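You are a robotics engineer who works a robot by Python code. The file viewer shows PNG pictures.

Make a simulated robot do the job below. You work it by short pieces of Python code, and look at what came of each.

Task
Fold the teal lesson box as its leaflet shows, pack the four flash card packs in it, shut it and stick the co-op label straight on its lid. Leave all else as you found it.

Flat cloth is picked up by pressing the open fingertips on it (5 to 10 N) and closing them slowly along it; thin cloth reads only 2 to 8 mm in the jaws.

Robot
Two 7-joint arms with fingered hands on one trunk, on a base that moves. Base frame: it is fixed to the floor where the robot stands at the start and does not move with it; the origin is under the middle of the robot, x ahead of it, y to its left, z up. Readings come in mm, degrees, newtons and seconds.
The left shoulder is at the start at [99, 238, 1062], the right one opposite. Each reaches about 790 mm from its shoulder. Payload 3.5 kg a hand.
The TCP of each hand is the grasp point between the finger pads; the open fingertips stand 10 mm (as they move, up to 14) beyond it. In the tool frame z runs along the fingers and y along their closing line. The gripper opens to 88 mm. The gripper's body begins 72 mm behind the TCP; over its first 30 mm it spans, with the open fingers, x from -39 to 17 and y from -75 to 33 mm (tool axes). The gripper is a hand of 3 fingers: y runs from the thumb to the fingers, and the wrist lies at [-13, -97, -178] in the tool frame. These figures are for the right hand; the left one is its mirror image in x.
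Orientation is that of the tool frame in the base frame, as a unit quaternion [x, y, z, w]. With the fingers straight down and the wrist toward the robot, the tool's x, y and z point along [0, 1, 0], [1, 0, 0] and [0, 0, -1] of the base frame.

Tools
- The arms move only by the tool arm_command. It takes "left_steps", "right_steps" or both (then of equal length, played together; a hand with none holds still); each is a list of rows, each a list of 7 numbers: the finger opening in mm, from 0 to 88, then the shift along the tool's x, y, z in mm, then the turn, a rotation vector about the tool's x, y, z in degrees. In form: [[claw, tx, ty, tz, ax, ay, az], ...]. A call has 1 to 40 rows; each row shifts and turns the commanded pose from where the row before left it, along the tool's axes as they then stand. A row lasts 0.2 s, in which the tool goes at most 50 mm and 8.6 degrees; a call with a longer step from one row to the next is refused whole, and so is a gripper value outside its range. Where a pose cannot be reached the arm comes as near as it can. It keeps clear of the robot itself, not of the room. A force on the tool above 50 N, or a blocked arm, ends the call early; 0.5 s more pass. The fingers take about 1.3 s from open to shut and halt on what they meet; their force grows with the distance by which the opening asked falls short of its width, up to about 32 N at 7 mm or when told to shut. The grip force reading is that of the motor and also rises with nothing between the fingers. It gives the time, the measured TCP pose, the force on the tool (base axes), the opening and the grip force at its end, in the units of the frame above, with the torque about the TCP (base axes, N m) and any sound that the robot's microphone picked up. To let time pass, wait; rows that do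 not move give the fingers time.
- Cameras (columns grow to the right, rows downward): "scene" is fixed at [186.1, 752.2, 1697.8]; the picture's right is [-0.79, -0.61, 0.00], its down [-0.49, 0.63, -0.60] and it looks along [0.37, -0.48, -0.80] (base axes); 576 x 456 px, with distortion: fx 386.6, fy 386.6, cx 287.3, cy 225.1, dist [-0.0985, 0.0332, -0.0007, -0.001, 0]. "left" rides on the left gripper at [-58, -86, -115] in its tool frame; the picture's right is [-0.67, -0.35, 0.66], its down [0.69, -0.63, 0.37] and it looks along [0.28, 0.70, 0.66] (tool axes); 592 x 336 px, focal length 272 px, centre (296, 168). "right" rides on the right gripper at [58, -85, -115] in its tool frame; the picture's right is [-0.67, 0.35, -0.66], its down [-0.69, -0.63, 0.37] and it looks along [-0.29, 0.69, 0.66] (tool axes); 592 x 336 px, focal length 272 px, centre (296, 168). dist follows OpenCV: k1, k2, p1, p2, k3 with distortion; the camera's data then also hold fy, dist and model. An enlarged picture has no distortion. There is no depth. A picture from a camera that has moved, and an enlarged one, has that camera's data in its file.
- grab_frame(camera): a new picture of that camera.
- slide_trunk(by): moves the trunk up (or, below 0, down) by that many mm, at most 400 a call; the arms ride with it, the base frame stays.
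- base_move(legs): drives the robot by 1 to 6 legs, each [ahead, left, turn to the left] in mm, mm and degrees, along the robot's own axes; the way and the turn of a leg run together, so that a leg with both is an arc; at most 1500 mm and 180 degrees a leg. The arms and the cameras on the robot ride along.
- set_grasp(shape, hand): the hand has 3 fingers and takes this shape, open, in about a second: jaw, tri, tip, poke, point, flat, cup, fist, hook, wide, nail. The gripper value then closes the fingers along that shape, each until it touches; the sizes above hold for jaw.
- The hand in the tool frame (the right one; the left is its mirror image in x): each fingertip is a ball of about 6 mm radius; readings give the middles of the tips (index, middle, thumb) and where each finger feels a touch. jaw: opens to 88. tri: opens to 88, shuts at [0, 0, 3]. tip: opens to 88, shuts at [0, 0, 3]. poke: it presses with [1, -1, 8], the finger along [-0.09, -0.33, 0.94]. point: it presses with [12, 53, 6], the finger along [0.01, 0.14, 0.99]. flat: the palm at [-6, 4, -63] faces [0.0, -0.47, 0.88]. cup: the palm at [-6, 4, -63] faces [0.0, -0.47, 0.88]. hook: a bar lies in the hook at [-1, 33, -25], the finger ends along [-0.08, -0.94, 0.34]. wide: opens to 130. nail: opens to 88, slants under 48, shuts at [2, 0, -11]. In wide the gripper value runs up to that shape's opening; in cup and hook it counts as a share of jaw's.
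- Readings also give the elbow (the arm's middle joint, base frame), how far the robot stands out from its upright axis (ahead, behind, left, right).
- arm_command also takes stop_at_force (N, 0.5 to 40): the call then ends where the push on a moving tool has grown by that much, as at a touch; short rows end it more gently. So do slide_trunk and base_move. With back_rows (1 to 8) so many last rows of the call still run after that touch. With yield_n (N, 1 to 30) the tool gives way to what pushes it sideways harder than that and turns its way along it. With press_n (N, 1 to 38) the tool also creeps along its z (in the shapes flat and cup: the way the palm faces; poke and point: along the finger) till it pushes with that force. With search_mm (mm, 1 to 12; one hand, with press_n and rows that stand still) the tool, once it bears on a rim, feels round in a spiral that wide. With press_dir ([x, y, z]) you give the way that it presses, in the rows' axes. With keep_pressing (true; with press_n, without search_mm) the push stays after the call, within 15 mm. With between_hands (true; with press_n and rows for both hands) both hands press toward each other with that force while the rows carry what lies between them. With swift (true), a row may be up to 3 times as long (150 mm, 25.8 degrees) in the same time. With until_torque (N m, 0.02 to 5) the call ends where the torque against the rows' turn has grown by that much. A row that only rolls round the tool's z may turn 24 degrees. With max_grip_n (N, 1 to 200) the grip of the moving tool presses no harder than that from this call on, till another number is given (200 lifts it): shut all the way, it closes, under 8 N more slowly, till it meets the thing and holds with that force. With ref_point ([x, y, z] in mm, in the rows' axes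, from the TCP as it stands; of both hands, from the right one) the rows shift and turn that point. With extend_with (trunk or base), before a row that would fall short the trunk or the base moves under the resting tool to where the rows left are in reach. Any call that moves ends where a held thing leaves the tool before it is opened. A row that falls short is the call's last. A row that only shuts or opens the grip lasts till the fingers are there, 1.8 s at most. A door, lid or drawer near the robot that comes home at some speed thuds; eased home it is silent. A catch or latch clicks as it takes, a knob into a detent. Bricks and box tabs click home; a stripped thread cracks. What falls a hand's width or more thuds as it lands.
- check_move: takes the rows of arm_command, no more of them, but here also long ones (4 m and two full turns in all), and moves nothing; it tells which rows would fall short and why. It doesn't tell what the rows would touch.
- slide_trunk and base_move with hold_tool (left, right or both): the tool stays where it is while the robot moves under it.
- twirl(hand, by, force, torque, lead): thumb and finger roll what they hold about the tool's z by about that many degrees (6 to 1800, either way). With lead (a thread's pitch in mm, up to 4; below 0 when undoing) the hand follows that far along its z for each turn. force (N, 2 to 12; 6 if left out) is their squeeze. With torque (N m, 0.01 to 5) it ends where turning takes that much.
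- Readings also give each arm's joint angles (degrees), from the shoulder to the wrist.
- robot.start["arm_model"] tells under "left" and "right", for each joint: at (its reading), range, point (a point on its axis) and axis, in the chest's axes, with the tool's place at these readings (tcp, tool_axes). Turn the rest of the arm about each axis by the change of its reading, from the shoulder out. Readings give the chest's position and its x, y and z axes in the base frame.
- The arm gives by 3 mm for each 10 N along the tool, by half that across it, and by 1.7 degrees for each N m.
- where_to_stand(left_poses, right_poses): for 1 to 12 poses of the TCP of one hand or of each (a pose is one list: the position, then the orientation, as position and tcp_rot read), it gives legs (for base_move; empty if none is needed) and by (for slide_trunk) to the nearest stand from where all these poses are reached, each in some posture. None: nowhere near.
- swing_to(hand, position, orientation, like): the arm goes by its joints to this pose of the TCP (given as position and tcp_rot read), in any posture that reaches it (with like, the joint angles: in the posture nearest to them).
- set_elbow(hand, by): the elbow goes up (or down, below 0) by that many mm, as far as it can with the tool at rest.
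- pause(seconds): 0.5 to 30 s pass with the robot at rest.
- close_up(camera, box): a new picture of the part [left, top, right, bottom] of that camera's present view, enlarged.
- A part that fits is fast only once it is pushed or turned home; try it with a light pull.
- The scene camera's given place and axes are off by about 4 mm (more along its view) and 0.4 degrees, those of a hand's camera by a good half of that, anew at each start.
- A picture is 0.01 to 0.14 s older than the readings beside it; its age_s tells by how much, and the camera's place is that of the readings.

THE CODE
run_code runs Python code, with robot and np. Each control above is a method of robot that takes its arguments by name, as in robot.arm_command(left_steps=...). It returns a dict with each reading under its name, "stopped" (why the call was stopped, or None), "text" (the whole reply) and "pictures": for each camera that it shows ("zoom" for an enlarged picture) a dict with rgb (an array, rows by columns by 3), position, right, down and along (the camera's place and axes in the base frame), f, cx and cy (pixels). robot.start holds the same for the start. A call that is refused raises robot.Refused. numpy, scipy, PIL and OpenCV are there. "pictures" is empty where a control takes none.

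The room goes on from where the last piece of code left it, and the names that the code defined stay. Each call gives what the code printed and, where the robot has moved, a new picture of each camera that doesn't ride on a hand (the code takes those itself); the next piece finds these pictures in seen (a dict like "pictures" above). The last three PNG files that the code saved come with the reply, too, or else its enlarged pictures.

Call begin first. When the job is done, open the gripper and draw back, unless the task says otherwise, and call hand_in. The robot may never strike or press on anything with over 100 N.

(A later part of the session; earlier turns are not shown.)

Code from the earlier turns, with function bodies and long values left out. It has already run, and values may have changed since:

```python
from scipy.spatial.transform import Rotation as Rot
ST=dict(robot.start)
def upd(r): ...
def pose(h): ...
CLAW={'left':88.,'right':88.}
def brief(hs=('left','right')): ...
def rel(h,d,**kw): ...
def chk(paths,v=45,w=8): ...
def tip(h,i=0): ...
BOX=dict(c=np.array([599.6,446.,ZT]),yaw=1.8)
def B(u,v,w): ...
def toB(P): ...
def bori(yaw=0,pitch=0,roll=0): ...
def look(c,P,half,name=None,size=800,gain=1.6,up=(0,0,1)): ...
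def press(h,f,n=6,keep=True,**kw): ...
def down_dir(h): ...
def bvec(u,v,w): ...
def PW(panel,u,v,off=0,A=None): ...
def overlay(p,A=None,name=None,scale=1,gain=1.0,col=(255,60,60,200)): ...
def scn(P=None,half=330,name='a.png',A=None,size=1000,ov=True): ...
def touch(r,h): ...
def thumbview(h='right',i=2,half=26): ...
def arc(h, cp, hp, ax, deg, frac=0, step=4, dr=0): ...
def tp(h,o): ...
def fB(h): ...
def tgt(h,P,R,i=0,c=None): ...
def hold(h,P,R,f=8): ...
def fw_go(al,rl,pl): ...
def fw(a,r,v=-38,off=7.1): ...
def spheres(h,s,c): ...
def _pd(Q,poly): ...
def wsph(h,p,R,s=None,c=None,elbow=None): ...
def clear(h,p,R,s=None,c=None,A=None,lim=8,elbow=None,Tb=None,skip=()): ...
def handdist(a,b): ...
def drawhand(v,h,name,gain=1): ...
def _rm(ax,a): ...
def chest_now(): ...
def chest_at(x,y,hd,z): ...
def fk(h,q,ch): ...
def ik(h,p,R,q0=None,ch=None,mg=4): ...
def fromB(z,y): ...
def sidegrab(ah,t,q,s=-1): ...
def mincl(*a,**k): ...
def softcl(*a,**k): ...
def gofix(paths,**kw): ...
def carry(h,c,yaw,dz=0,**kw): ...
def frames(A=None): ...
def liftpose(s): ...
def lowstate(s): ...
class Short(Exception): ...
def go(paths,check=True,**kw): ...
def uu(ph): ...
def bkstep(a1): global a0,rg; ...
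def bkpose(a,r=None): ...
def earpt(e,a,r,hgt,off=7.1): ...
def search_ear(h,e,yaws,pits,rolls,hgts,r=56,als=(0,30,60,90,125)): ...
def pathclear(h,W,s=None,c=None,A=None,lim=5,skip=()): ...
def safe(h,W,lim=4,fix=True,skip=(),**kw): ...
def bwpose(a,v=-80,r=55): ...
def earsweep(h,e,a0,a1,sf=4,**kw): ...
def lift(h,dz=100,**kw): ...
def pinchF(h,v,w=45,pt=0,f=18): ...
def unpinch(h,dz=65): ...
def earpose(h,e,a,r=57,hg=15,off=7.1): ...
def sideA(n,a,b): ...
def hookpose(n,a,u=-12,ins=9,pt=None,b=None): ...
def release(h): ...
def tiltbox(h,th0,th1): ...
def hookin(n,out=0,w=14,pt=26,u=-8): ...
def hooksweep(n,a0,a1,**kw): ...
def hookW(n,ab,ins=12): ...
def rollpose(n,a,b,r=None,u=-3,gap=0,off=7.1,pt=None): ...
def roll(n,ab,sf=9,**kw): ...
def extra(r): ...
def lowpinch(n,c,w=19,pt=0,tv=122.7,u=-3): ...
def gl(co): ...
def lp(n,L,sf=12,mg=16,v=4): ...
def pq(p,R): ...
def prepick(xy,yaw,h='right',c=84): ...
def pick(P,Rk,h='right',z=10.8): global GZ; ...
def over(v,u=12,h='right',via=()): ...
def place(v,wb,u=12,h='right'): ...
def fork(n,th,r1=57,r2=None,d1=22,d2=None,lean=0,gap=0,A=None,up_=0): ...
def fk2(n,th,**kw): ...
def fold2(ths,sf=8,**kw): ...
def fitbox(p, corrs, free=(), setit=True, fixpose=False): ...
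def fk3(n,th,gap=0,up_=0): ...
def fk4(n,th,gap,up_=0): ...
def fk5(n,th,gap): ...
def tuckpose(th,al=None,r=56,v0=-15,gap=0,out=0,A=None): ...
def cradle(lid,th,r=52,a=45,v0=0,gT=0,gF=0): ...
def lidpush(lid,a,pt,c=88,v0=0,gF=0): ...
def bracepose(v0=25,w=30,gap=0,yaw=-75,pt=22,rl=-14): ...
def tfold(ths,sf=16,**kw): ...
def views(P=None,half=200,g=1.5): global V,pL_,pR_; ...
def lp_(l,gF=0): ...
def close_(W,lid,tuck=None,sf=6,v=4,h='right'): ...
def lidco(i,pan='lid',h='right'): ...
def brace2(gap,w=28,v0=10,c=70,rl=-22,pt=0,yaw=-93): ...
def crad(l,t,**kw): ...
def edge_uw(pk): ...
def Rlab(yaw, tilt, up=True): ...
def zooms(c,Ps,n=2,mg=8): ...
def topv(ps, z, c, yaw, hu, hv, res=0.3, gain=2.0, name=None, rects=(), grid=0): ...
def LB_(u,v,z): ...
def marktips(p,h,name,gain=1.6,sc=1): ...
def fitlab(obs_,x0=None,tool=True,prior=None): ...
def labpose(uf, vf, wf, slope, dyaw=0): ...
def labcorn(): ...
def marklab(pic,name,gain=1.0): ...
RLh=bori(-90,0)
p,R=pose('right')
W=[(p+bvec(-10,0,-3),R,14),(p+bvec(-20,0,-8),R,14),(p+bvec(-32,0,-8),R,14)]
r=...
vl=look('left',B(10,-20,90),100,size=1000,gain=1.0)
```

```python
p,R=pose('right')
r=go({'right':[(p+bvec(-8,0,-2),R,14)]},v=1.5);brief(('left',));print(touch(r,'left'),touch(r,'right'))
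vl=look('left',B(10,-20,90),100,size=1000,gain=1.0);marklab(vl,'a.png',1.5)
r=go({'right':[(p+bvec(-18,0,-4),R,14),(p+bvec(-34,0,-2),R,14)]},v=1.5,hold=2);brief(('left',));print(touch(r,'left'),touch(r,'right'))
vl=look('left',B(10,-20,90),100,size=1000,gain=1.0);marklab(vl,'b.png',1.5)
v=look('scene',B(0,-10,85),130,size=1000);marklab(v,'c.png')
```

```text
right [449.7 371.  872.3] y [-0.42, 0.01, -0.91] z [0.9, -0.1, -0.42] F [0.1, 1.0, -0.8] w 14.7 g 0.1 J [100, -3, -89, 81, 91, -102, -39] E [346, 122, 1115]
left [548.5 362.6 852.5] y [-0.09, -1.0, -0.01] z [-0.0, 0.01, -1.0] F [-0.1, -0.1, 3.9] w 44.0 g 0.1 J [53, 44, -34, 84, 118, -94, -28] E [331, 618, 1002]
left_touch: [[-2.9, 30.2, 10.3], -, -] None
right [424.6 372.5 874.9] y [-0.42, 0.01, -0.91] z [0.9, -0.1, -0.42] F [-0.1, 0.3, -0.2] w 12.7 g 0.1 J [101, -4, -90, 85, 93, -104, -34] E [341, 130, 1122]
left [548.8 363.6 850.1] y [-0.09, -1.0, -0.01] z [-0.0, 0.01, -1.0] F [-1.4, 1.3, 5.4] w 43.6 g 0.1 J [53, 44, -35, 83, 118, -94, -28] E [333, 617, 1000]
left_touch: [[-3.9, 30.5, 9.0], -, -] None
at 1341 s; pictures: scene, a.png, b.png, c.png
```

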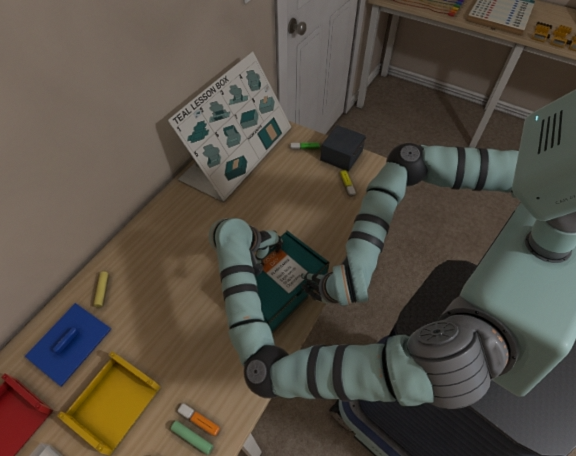

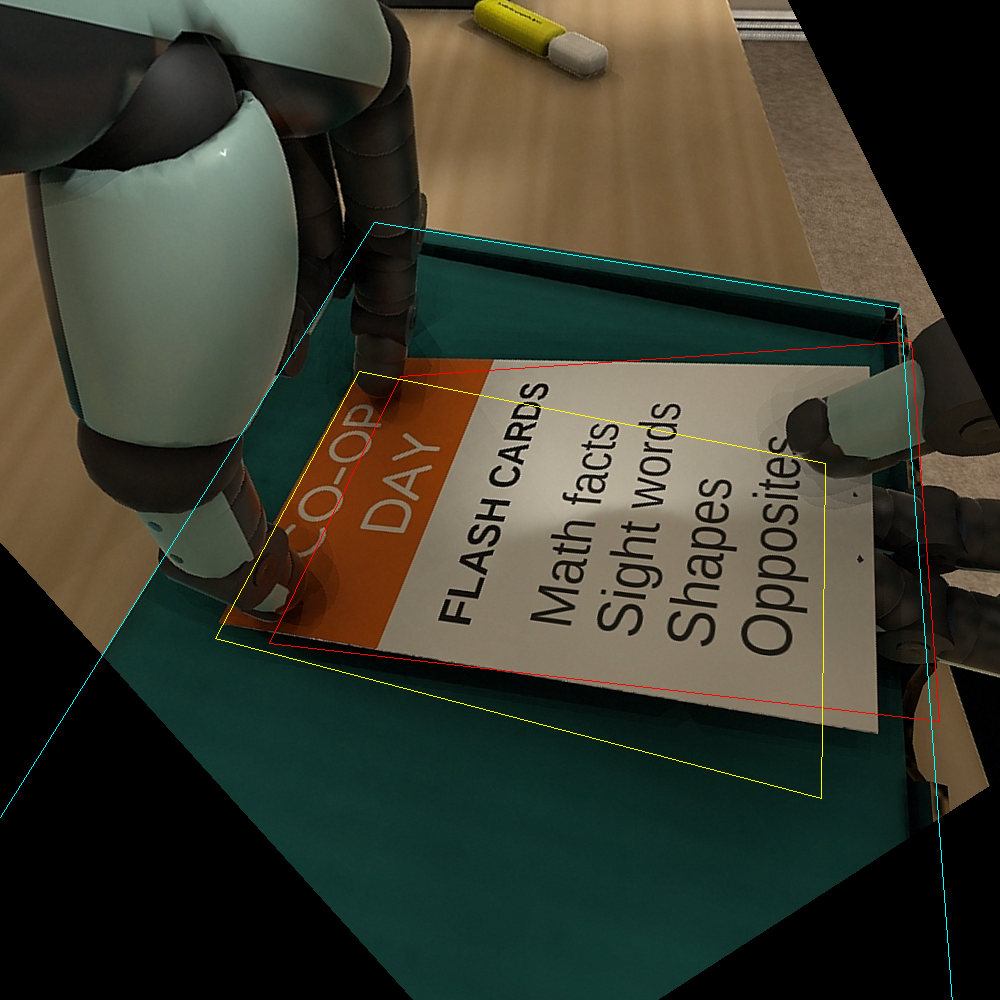

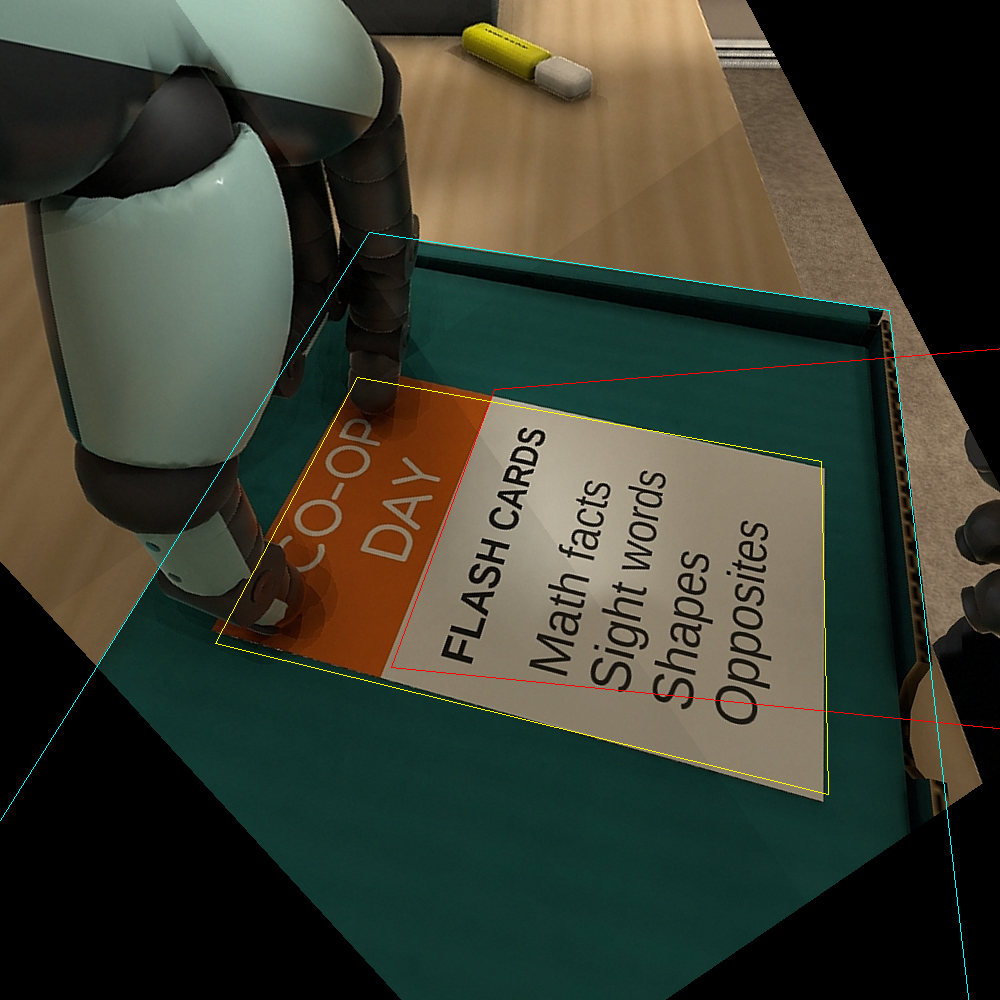

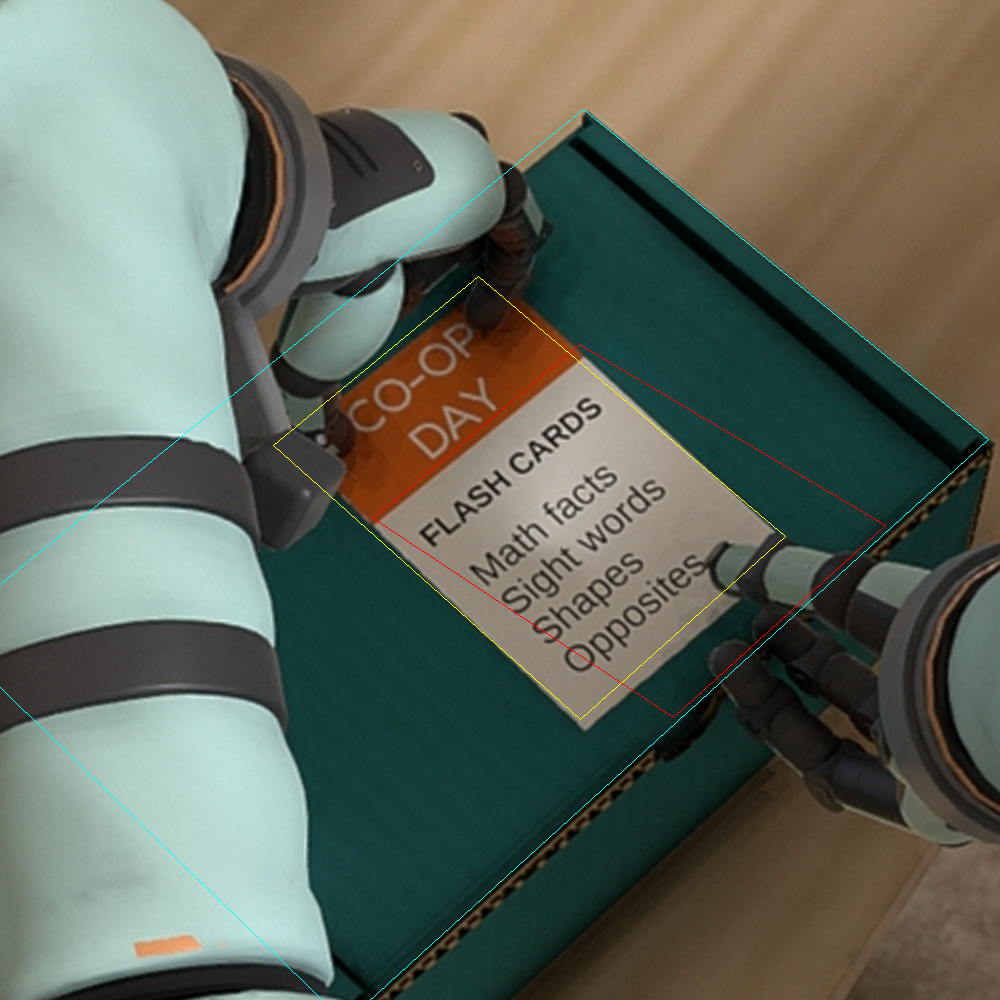

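```python
p,R=pose('right')
r=go({'right':[(p+bvec(-15,-5,25),R,14),(p+bvec(-15,-90,80),R,30),(np.array([440,120,990.]),R,40)]},v=12)
r=upd(robot.arm_command(left_steps=[[44,0,0,0,-0.1,0,0]]*2+[[44,0,0,0,0,0,0]]*10,press_n=10));extra(r);brief(('left',));print(touch(r,'left'),ST.get('left_mean force'),ST['left_moment'],toB(pose('left')[0]))
r=rel('left',[0,0,15],v=3)
vl=look('left',B(0,-20,80),100,size=1000,gain=1.0);marklab(vl,'b.png',1.5)
```

```text
right [439.8 120.5 988.7] y [-0.42, 0.01, -0.91] z [0.9, -0.1, -0.42] F [-0.7, 0.6, -0.6] w 38.4 g 0.1 J [101, 50, -82, 132, 101, -106, -40] E [332, -132, 1206]
left [548.3 363.2 850.2] y [-0.09, -1.0, -0.0] z [0.0, 0.0, -1.0] F [-1.2, 2.2, 11.1] w 44.3 g 0.2 J [53, 44, -34, 82, 117, -94, -29] E [328, 612, 998]
left_touch: [[-2.4, 30.0, 9.8], -, [-3.5, -31.5, 10.4]] [0.08, 1.3, 10.01] [-0.08, 0.06, 0.04] [ 46.4 -21.2  89.9]
left [548.9 362.9 859.7] y [-0.09, -1.0, -0.01] z [-0.0, 0.01, -1.0] F [1.1, 0.3, 0.9] w 45.0 g 0.1 J [54, 45, -35, 84, 118, -94, -28] E [332, 621, 1004]
  OFF left [ 0.6 -0.3 -5.5] 0.3
at 1352 s; pictures: scene, b.png
```

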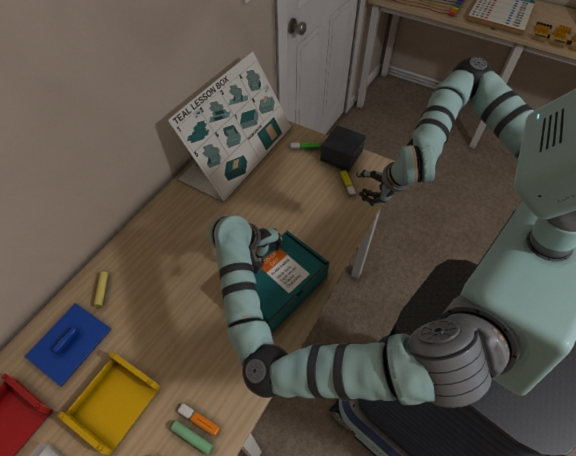

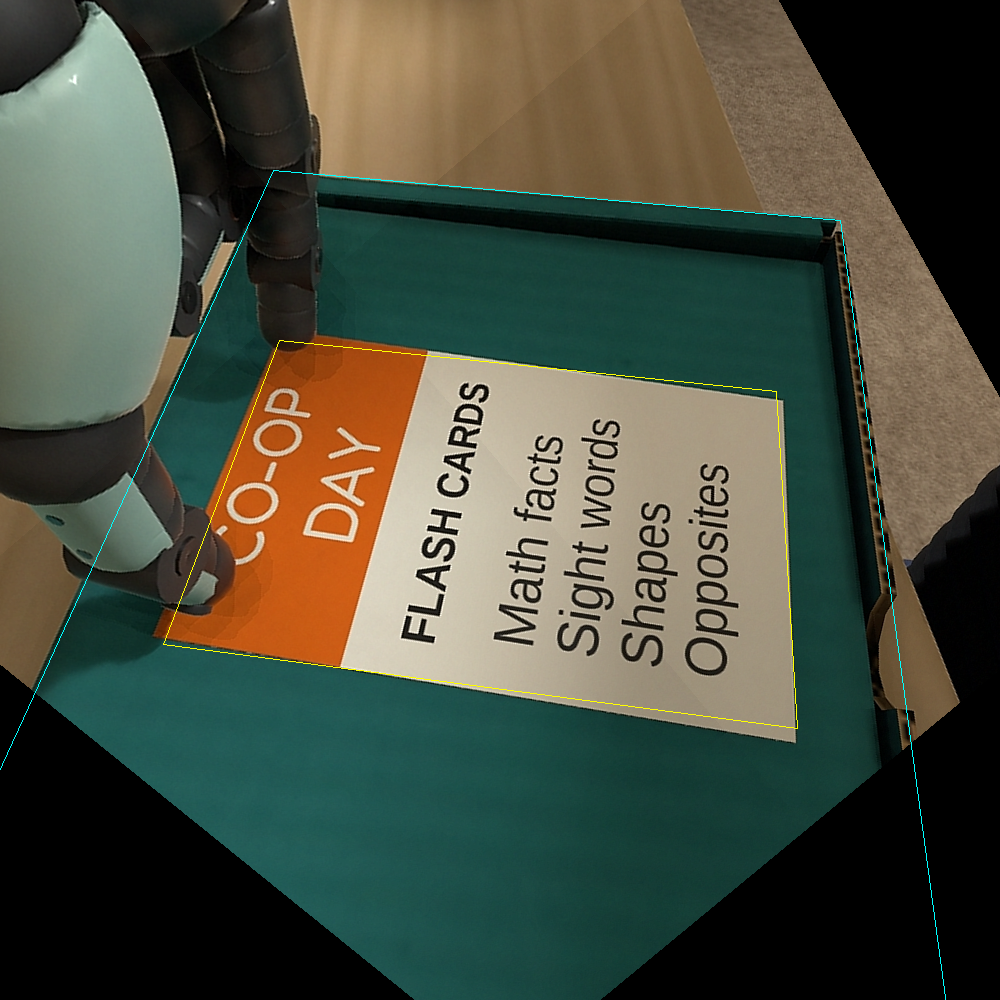

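```python
def dab(u,v_,c,f=8):
    p,R=pose('left')
    go({'left':[(B(*toB(p)[:2],102),RLh,CLAW['left']),(B(u,v_,102),RLh,c),(B(u,v_,97),RLh,c)]},v=8,quiet=True,hold=2)
    r=rel('left',[0,0,-16],v=1.5,stop_at_force=3,quiet=True);w0=toB(pose('left')[0])[2]
    r=upd(robot.arm_command(left_steps=[[c,0,0,0,0,0,0]]*8,press_n=f));extra(r)
    print((u,v_,c),'touch w',round(w0,1),'pressed',toB(pose('left')[0]).round(1),ST.get('left_mean force'),touch(r,'left'))
    rel('left',[0,0,15],v=3,quiet=True)
for u in (22,0,-22,-45): dab(u,-20.5,44)
vl=look('left',B(0,-20,80),100,size=1000,gain=1.0);marklab(vl,'b.png',1.5)
```

```text
STOPPED stopped in row 8 (left hand): the force on the tool changed by as much as was asked; the c
(22, -20.5, 44) touch w 88.0 pressed [ 21.1 -20.8  87.5] [0.5, 0.43, 6.66] left_touch: [[-2.9, 30.1, 10.6], -, [-2.9, -31.8, 9.8]]
STOPPED stopped in row 9 (left hand): the force on the tool changed by as much as was asked; the c
(0, -20.5, 44) touch w 87.2 pressed [  0.2 -21.   87.7] [0.98, 0.0, 7.37] left_touch: [[-2.0, 30.3, 10.5], -, [-3.3, -31.3, 10.4]]
STOPPED stopped in row 9 (left hand): the force on the tool changed by as much as was asked; the c
(-22, -20.5, 44) touch w 87.5 pressed [-22.9 -20.2  86.4] [0.2, -0.16, 7.51] left_touch: [[-3.0, 30.5, 9.6], -, [-2.3, -32.3, 10.5]]
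STOPPED stopped in row 9 (left hand): the force on the tool changed by as much as was asked; the c
(-45, -20.5, 44) touch w 86.2 pressed [-45.6 -20.1  85.7] [-0.88, 0.17, 7.16] left_touch: [[-2.9, 29.7, 9.9], -, [-0.8, -32.0, 9.2]]
at 1380 s; pictures: scene, b.png
```

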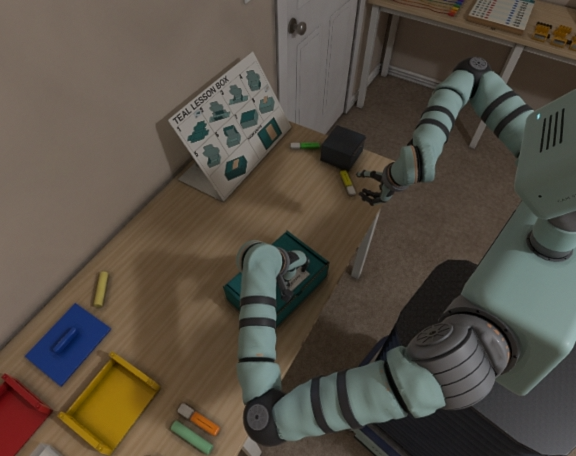

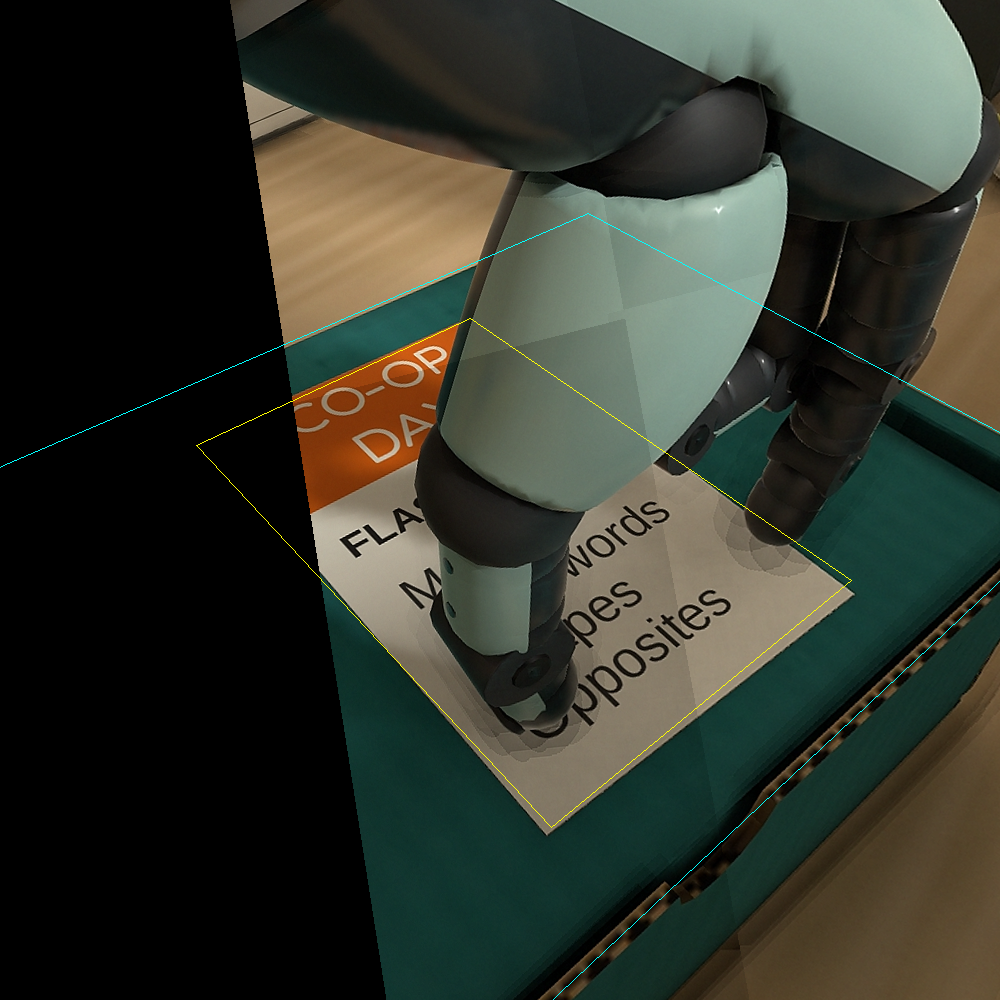

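```python
for u in (-45,-22,0,22,45): dab(u,-20.5,10,9 if u else 11)
go({'left':[(B(45,10,135),RLh,44)]},v=10)
PL=zooms('left',[B(u,v_,78) for u in(-85,85) for v_ in (-125,60)])
zl=lambda P: 760.3+np.interp(Rot.from_euler('z',-BOX['yaw'],degrees=True).apply(P-BOX['c'])[:,0],[-75,75],[74.5,79.5])
topv(PL,zl,BOX['c'],BOX['yaw'],100,145,name='a.png',rects=[(-57,57,-58.2,17.8)],grid=20,gain=1.6);
```

```text
STOPPED stopped in row 10 (left hand): the force on the tool changed by as much as was asked; the 
(-45, -20.5, 10) touch w 86.6 pressed [-44.6 -22.5  86.2] [-0.14, 0.45, 7.87] left_touch: [[-2.8, 7.6, 9.0], -, [-2.7, -10.8, 9.5]]
  OFF left [-0.3  0.9 -4. ] 0.2
STOPPED stopped in row 8 (left hand): the force on the tool changed by as much as was asked; the c
(-22, -20.5, 10) touch w 86.8 pressed [-20.3 -21.5  87.4] [-0.04, 0.29, 7.91] left_touch: [[-1.8, 11.5, 9.6], -, [-3.4, -13.5, 9.5]]
STOPPED stopped in row 9 (left hand): the force on the tool changed by as much as was asked; the c
(0, -20.5, 10) touch w 88.1 pressed [ -0.  -21.6  87.9] [0.93, 0.84, 10.09] left_touch: [[-2.5, 12.6, 10.1], -, [-3.6, -14.3, 10.2]]
  OFF left [ 1.1  1.2 -4.5] 0.1
STOPPED stopped in row 8 (left hand): the force on the tool changed by as much as was asked; the c
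(22, -20.5, 10) touch w 88.9 pressed [ 20.4 -21.   88.8] [-0.42, 0.37, 8.51] left_touch: [[-2.8, 12.7, 10.0], -, [-3.1, -14.4, 10.3]]
  OFF left [-1.3  0.6 -4.6] 0.1
STOPPED stopped in row 8 (left hand): the force on the tool changed by as much as was asked; the c
(45, -20.5, 10) touch w 89.4 pressed [ 47.5 -22.   89. ] [0.68, -0.23, 7.23] left_touch: [[-3.0, 11.4, 9.7], -, [-3.3, -13.7, 9.9]]
  OFF left [-0.4  0.1 -4.2] 0.2
left [549.2 394.8 896. ] y [-0.09, -1.0, 0.0] z [-0.01, -0.0, -1.0] F [0.0, -0.3, 0.2] w 42.1 g 0.1 J [56, 52, -36, 85, 127, -96, -28] E [327, 643, 1036]
at 1416 s; pictures: scene, a.png
```

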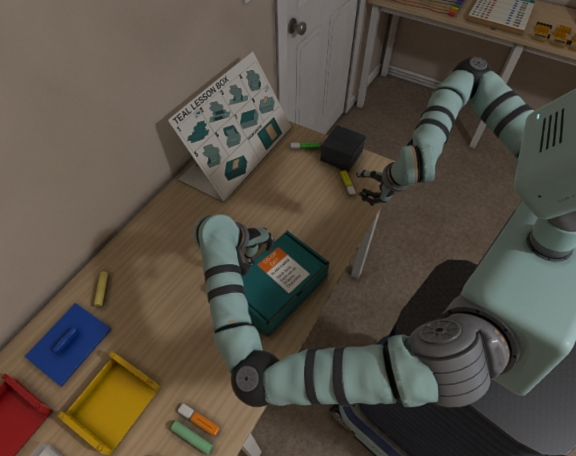

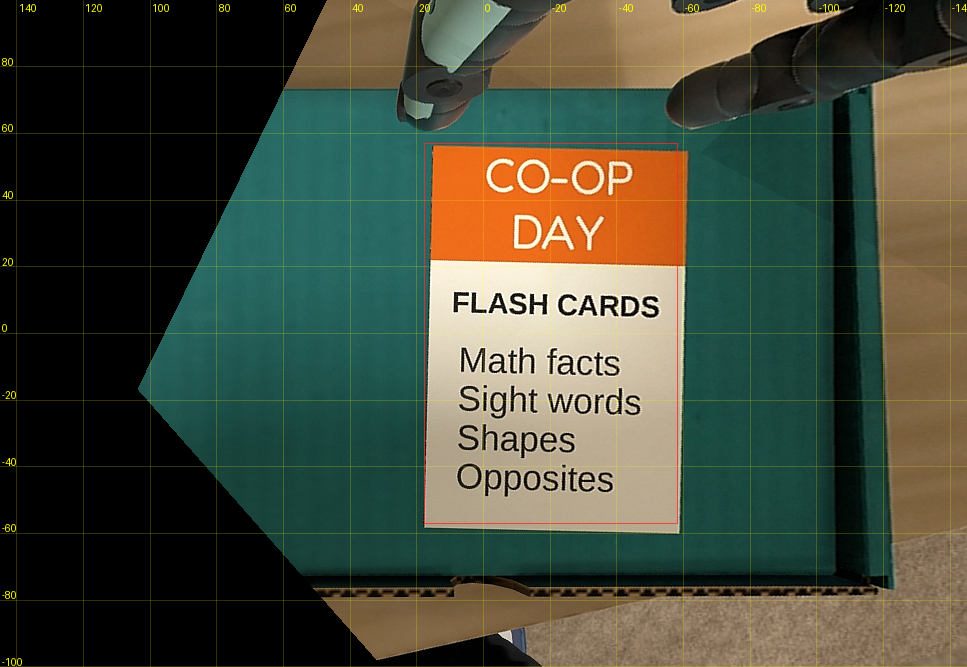

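```python
go({'left':[(B(36,16,103),RLh,30),(B(36,16,98),RLh,30)]},v=8,hold=2,quiet=True)
r=rel('left',[0,0,-16],v=1.5,stop_at_force=3,quiet=True)
r=upd(robot.arm_command(left_steps=[[30,0,0,0,0,0,0]]*6,press_n=6));print(touch(r,'left'),ST.get('left_mean force'),ST['left_fingertips'])
P1=zooms('scene',[B(u,v_,78) for u in(-85,85) for v_ in (-125,60)]);L1=zooms('left',[B(u,v_,78) for u in(-85,85) for v_ in (-125,60)])
r=upd(robot.arm_command(left_steps=[[c,0,0,0,0,0,0] for c in (28,26,24,22,20,20,20,20)],press_n=6,max_grip_n=14));CLAW['left']=20;print(touch(r,'left'),ST.get('left_mean force'),ST['left_fingertips'],ST['left_grasp_force'])
L2=zooms('left',[B(u,v_,78) for u in(-85,85) for v_ in (-125,60)])
topv(L1,zl,BOX['c'],BOX['yaw'],100,145,name='a.png',rects=[(-57,57,-58.2,17.8)],grid=20,gain=1.6);topv(L2,zl,BOX['c'],BOX['yaw'],100,145,name='b.png',rects=[(-57,57,-58.2,17.8)],grid=20,gain=1.6)
r=rel('left',[0,0,20],v=3)
```

```text
STOPPED stopped in row 8 (left hand): the force on the tool changed by as much as was asked; the c
left_touch: [[-2.9, 21.9, 10.5], -, -] [1.18, 0.26, 4.69] [[-0.1, 21.1, 3.1], [7.9, -2.7, -39.3], [-0.6, -20.2, 2.3]]
left_touch: [[-2.4, 20.3, 10.1], -, -] [-0.09, 1.37, 6.96] [[0.8, 18.2, 4.1], [6.8, -2.6, -38.2], [0.8, -17.0, 2.6]] 0.1
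left [542.5 400.8 868.6] y [-0.09, -1.0, -0.0] z [0.0, 0.0, -1.0] F [0.7, -0.1, 0.6] w 20.9 g 0.0 J [52, 52, -35, 86, 124, -93, -31] E [320, 649, 1021]
at 1425 s; pictures: scene, a.png, b.png
```

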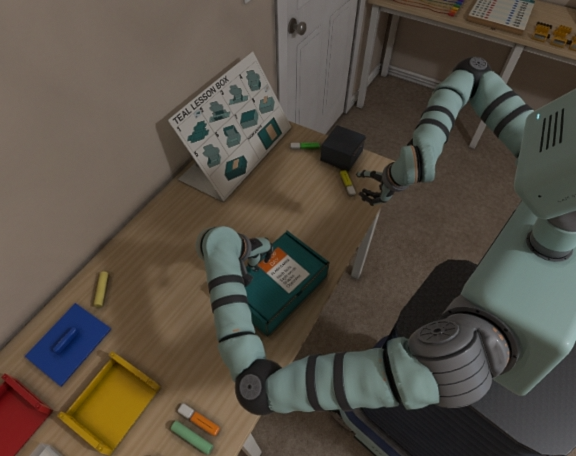

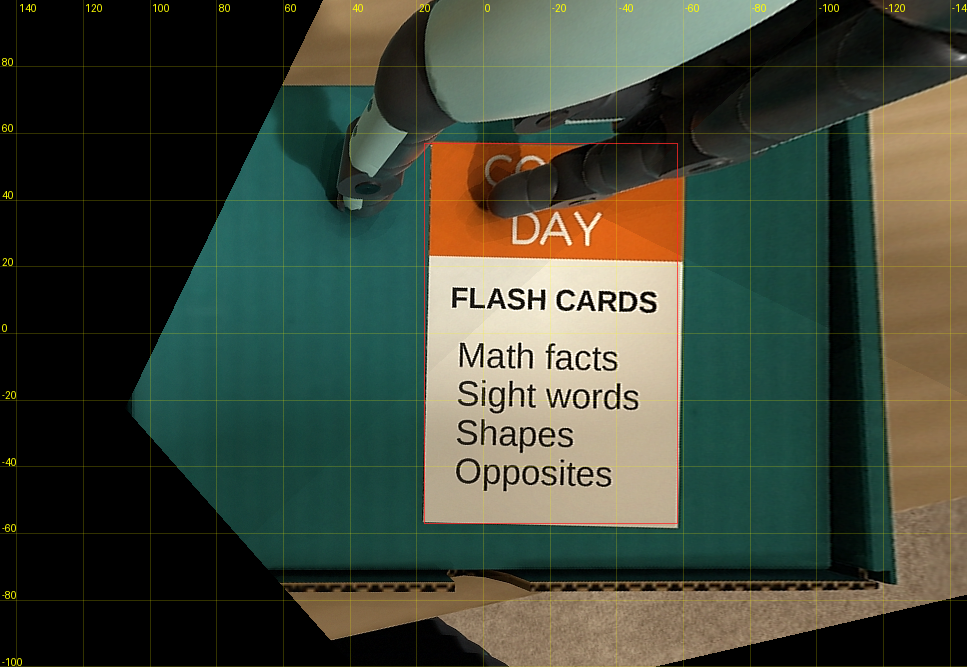

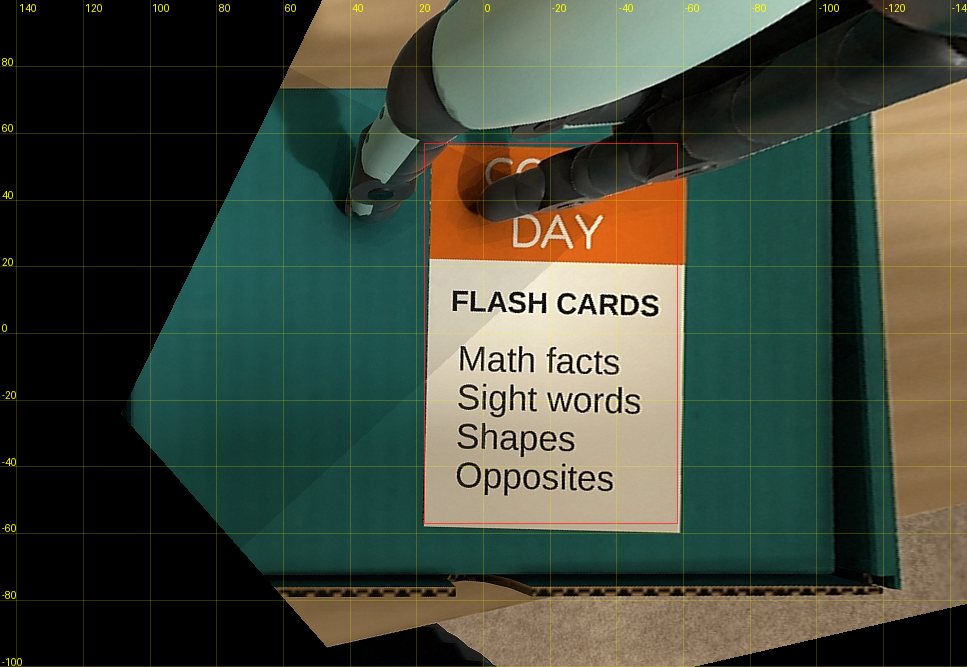

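```python
Rt_=bori(-90,-30);off=Rt_.apply([0,-49.5,1.5])
W=[(B(0,-30,150),bori(-90,-10),88),(B(-30,-20,120)-off,Rt_,88),(B(-30,-20,92)-off,Rt_,88)]
print(chk({'left':W})[:200]);print([handdist(('left',w[0],w[1],'tip',88),('right',*pose('right'),'jaw',40)) for w in W],clear('left',W[-1][0],Rt_,'tip',88,lim=20))
for w in W: print(ik('left',w[0],w[1])[0].round())
```

```text
every row is in reach
left fingertips at the last pose, as now bent (base frame): [[468.0, 317.0, 816.0], [474.0, 312.0, 862.0], [470.0, 345.0, 834.0]]
[(181.1, 'idxP', 'midT'), (139.3, 'wrist', 'flange'), (144.3, 'flange', 'midT')] [(-7.5, 'midM', 'lid'), (-7.5, 'midP', 'lid'), (-7.2, 'idxP', 'pR'), (-7.2, 'idxP', 'sR'), (-6.9, 'idxD', 'iR'), (-6.9, 'idxM', 'eFR'), (-6.9, 'idxM', 'iR'), (-6.9, 'idxP', 'eFR'), (-6.0, 'idxM', 'sR'), (-5.6, 'idxT', 'dR'), (-3.6, 'idxD', 'dR'), (-2.7, 'midM', 'dR'), (-2.7, 'midP', 'dR'), (-2.6, 'idxD', 'eFR'), (-2.6, 'idxP', 'iR'), (-1.8, 'idxT', 'iR'), (-1.8, 'midP', 'iR'), (-1.8, 'midP', 'pR'), (-1.5, 'idxM', 'dR'), (-0.3, 'idxD', 'sR'), (0.0, 'idxM', 'pR'), (1.0, 'midM', 'iR'), (1.4, 'idxP', 'dR'), (1.6, 'midM', 'pR'), (2.1, 'idxM', 'lid'), (2.1, 'idxP', 'lid'), (2.5, 'idxT', 'eFR'), (4.0, 'midP', 'sR'), (4.8, 'idxT', 'sR'), (6.7, 'midD', 'lid'), (7.0, 'midM', 'eFR'), (7.0, 'midP', 'eFR'), (7.6, 'midM', 'sR'), (9.1, 'thbT', 'lid'), (15.3, 'thbD', 'lid'), (16.4, 'idxD', 'lid'), (19.5, 'idxD', 'pR')]
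[ 61.  53. -43. 100. 119. -97.  -9.]
[  67.   43.  -58.  102.  108. -107.   12.]
[  63.   41.  -58.  100.  104. -106.    9.]
at 1425 s; pictures: scene
```

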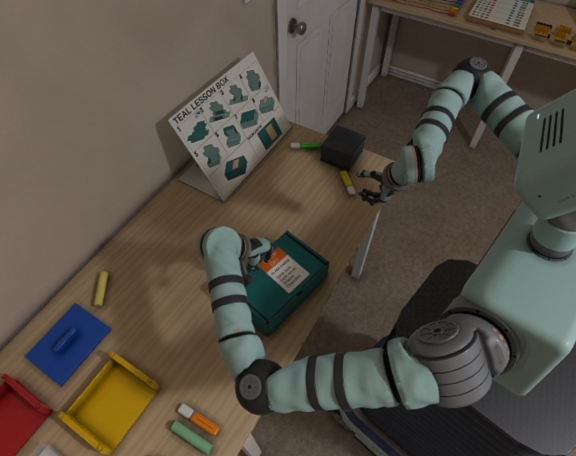

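```python
for hd,pt in ((-45,18),(-35,18),(-25,18)):
    Rt_=bori(hd,pt);off=Rt_.apply([0,48.5,2.5]);p=B(-42,-20,82.5)-off
    q,e,E=ik('left',p,Rt_);print(hd,q.round(),round(e,1),E.round(),clear('left',p,Rt_,'tip',88,lim=18)[:6],handdist(('left',p,Rt_,'tip',88),('right',*pose('right'),'jaw',40)))
Rt_=bori(-40,18);off=Rt_.apply([0,48.5,2.5])
W=[(B(10,10,160),bori(-80,5),88),(B(-42,-20,165)-off,Rt_,88),(B(-42,-20,92)-off,Rt_,88)]
print(chk({'left':W})[:300],pathclear('left',W,lim=8))
```

```text
-45 [  2.  32.  -2. 128.  76. -74.  -3.] 0.0 [ 98. 641. 876.] [(-1.1, 'idxT', 'lid'), (4.5, 'idxD', 'lid'), (10.1, 'idxM', 'lid'), (10.8, 'midD', 'F'), (10.8, 'midM', 'F'), (12.9, 'midD', 'lid')] (253.3, 'idxP', 'midM')
-35 [ -1.  22.  -1. 133.  63. -79.   5.] 0.0 [ 73. 594. 853.] [(-1.1, 'idxT', 'lid'), (4.5, 'idxD', 'lid'), (10.1, 'idxM', 'lid'), (11.0, 'midD', 'F'), (11.0, 'midM', 'F'), (14.8, 'midD', 'lid')] (250.4, 'idxP', 'midM')
-25 [ -4.  12.  -3. 137.  49. -81.  11.] 0.0 [ 51. 546. 840.] [(-1.1, 'idxT', 'lid'), (4.5, 'idxD', 'lid'), (10.1, 'idxM', 'lid'), (13.2, 'midD', 'F'), (13.2, 'midM', 'F'), (16.1, 'midM', 'lid')] (244.5, 'idxP', 'midP')
every row is in reach
left fingertips at the last pose, as now bent (base frame): [[439.0, 395.0, 839.0], [422.0, 422.0, 874.0], [417.0, 418.0, 830.0]] [(-1.2, 'idxT', 'lid'), (1.2, 'idxT', 'tuck'), (4.6, 'idxD', 'lid'), (5.6, 'idxD', 'tuck'), (5.9, 'thbT', 'F')]
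at 1425 s; pictures: scene
```

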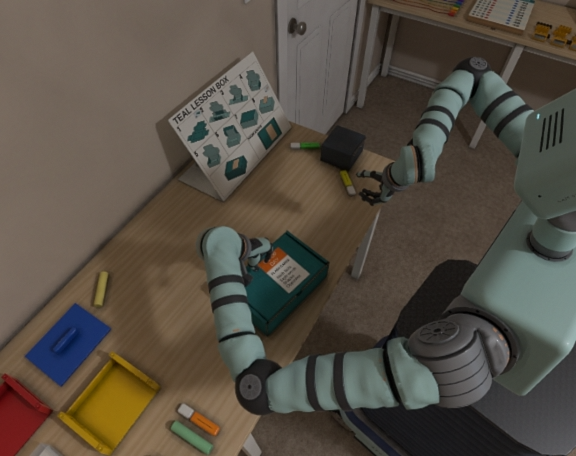

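```python
go({'left':[(B(20,16,150),RLh,88)]},v=10,hold=4,quiet=True)
Rt_=bori(-45,18);off=Rt_.apply([0,48.5,2.5])
W=[(B(0,10,165),bori(-80,5),88),(B(-44,-20,165)-off,Rt_,88)]
print(pathclear('left',W,lim=8))
go({'left':W},v=14,w=4)
W=[(B(-44,-20,94)-off,Rt_,88)];print(pathclear('left',W,lim=8))
go({'left':W},v=6,stop_at_force=3);print([toB(tip('left',i)).round(1) for i in range(3)])
v=look('scene',B(-20,-10,80),150,size=1000);marklab(v,'a.png')
vl=look('left',B(-40,-10,80),110,size=1000,gain=1.0);marklab(vl,'b.png',1.5)
```

```text
[]
left [429.  409.  913.7] y [0.61, -0.73, 0.31] z [0.2, -0.24, -0.95] F [0.9, -0.3, -0.7] w 83.2 g 0.1 J [11, 68, -12, 136, 76, -53, 21] E [160, 748, 1017]
[]
left [427.9 407.2 841.3] y [0.61, -0.73, 0.31] z [0.2, -0.24, -0.95] F [0.3, 0.1, -0.3] w 83.2 g 0.0 J [6, 59, -18, 130, 67, -48, 11] E [140, 732, 969]
[array([-42.8, -22.2,  94.7]), array([-82.8,  26.7, 116.5]), array([-109.6,   44.5,   65. ])]
at 1434 s; pictures: scene, a.png, b.png
```

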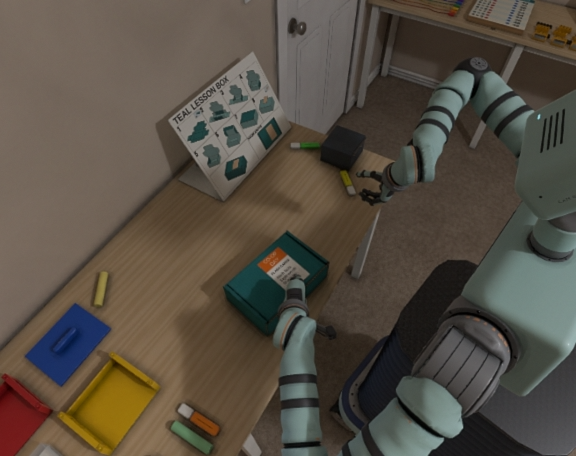

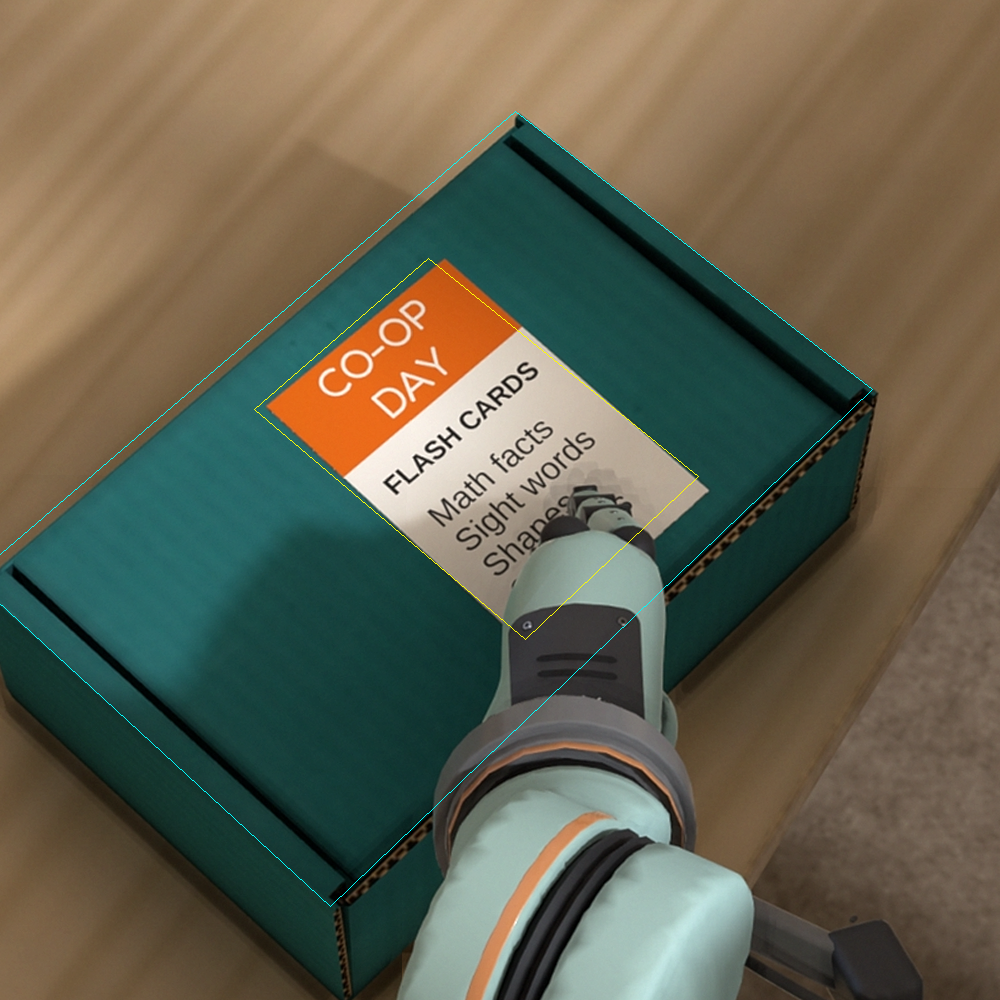

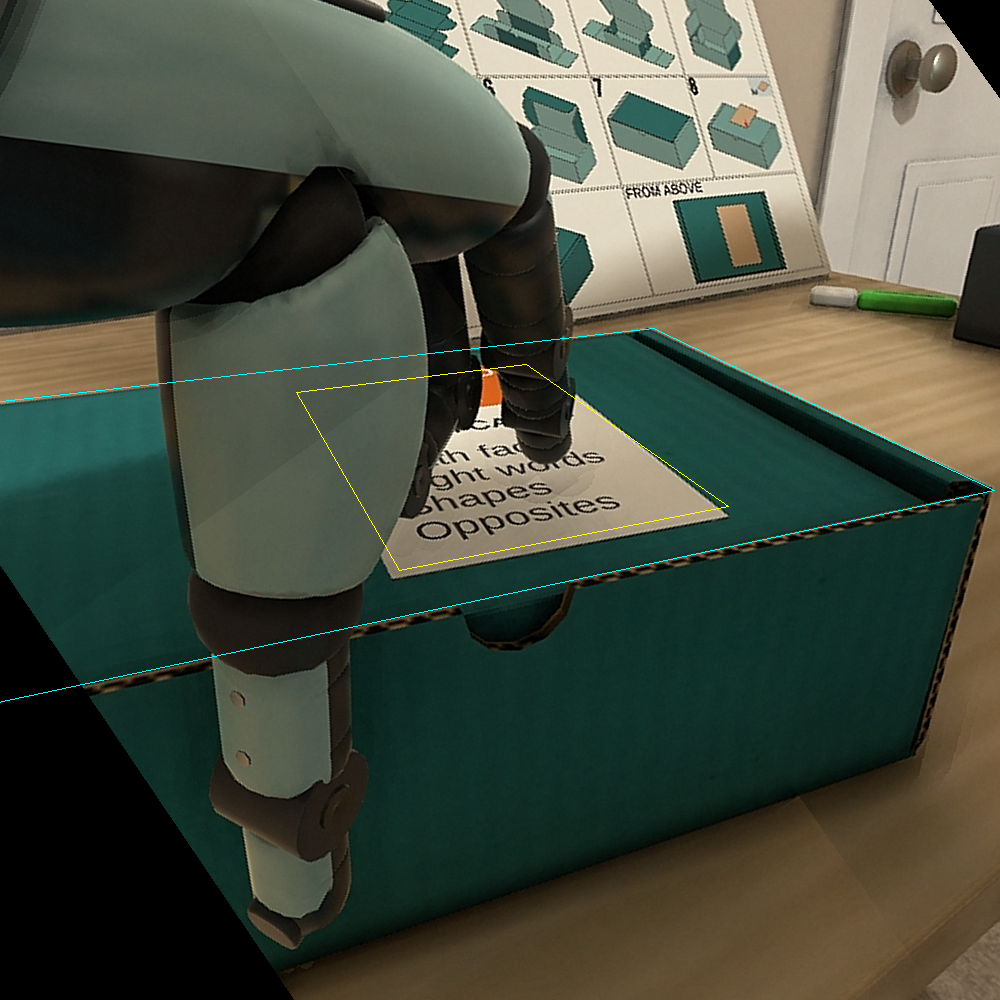

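```python
r=rel('left',[0,0,-18],v=1.5,stop_at_force=2.5,quiet=True)
r=press('left',3.5,press_dir=down_dir('left'));print(touch(r,'left'),toB(tip('left',0)))
csB=[B(u,v_,78) for u in(-85,85) for v_ in (-125,125)]
P1=zooms('scene',csB);t1=tip('left',0)
p,R=pose('left');d=R.inv().apply(bvec(-0.707,0.707,0))*1.0
r=upd(robot.arm_command(left_steps=[[88,*map(float,d),0,0,0]]*5+[[88,0,0,0,0,0,0]]*3,press_n=3.5,press_dir=down_dir('left'),keep_pressing=True));extra(r);print(touch(r,'left'),ST.get('left_mean force'),toB(tip('left',0))-toB(t1))
P2=zooms('scene',csB)
A1=topv(P1,zl,BOX['c'],BOX['yaw'],100,145,name='a.png',rects=[(-57,57,-58.2,17.8)],grid=20,gain=1.8);A2=topv(P2,zl,BOX['c'],BOX['yaw'],100,145,name='b.png',rects=[(-57,57,-58.2,17.8)],grid=20,gain=1.8)
r=rel('left',[0,0,20],v=3)
```

```text
STOPPED stopped in row 12 (left hand): the force on the tool changed by as much as was asked; the 
left [429.  407.7 827.8] y [0.61, -0.73, 0.32] z [0.2, -0.24, -0.95] F [3.1, -1.6, 6.2] w 76.5 g 0.1 J [6, 58, -19, 128, 66, -45, 8] E [132, 726, 964]
left_touch: [[0.3, 45.9, 5.5], -, -] [-44.1 -19.7  80. ]
left_touch: [[-0.8, 39.9, 6.8], -, -] [1.63, -1.92, 4.87] [-7.5  6.  -1. ]
left [425.5 411.8 848.4] y [0.61, -0.73, 0.31] z [0.2, -0.24, -0.95] F [0.2, 0.1, 0.1] w 83.3 g 0.0 J [6, 61, -17, 131, 68, -47, 12] E [134, 732, 978]
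at 1445 s; pictures: scene, a.png, b.png
```

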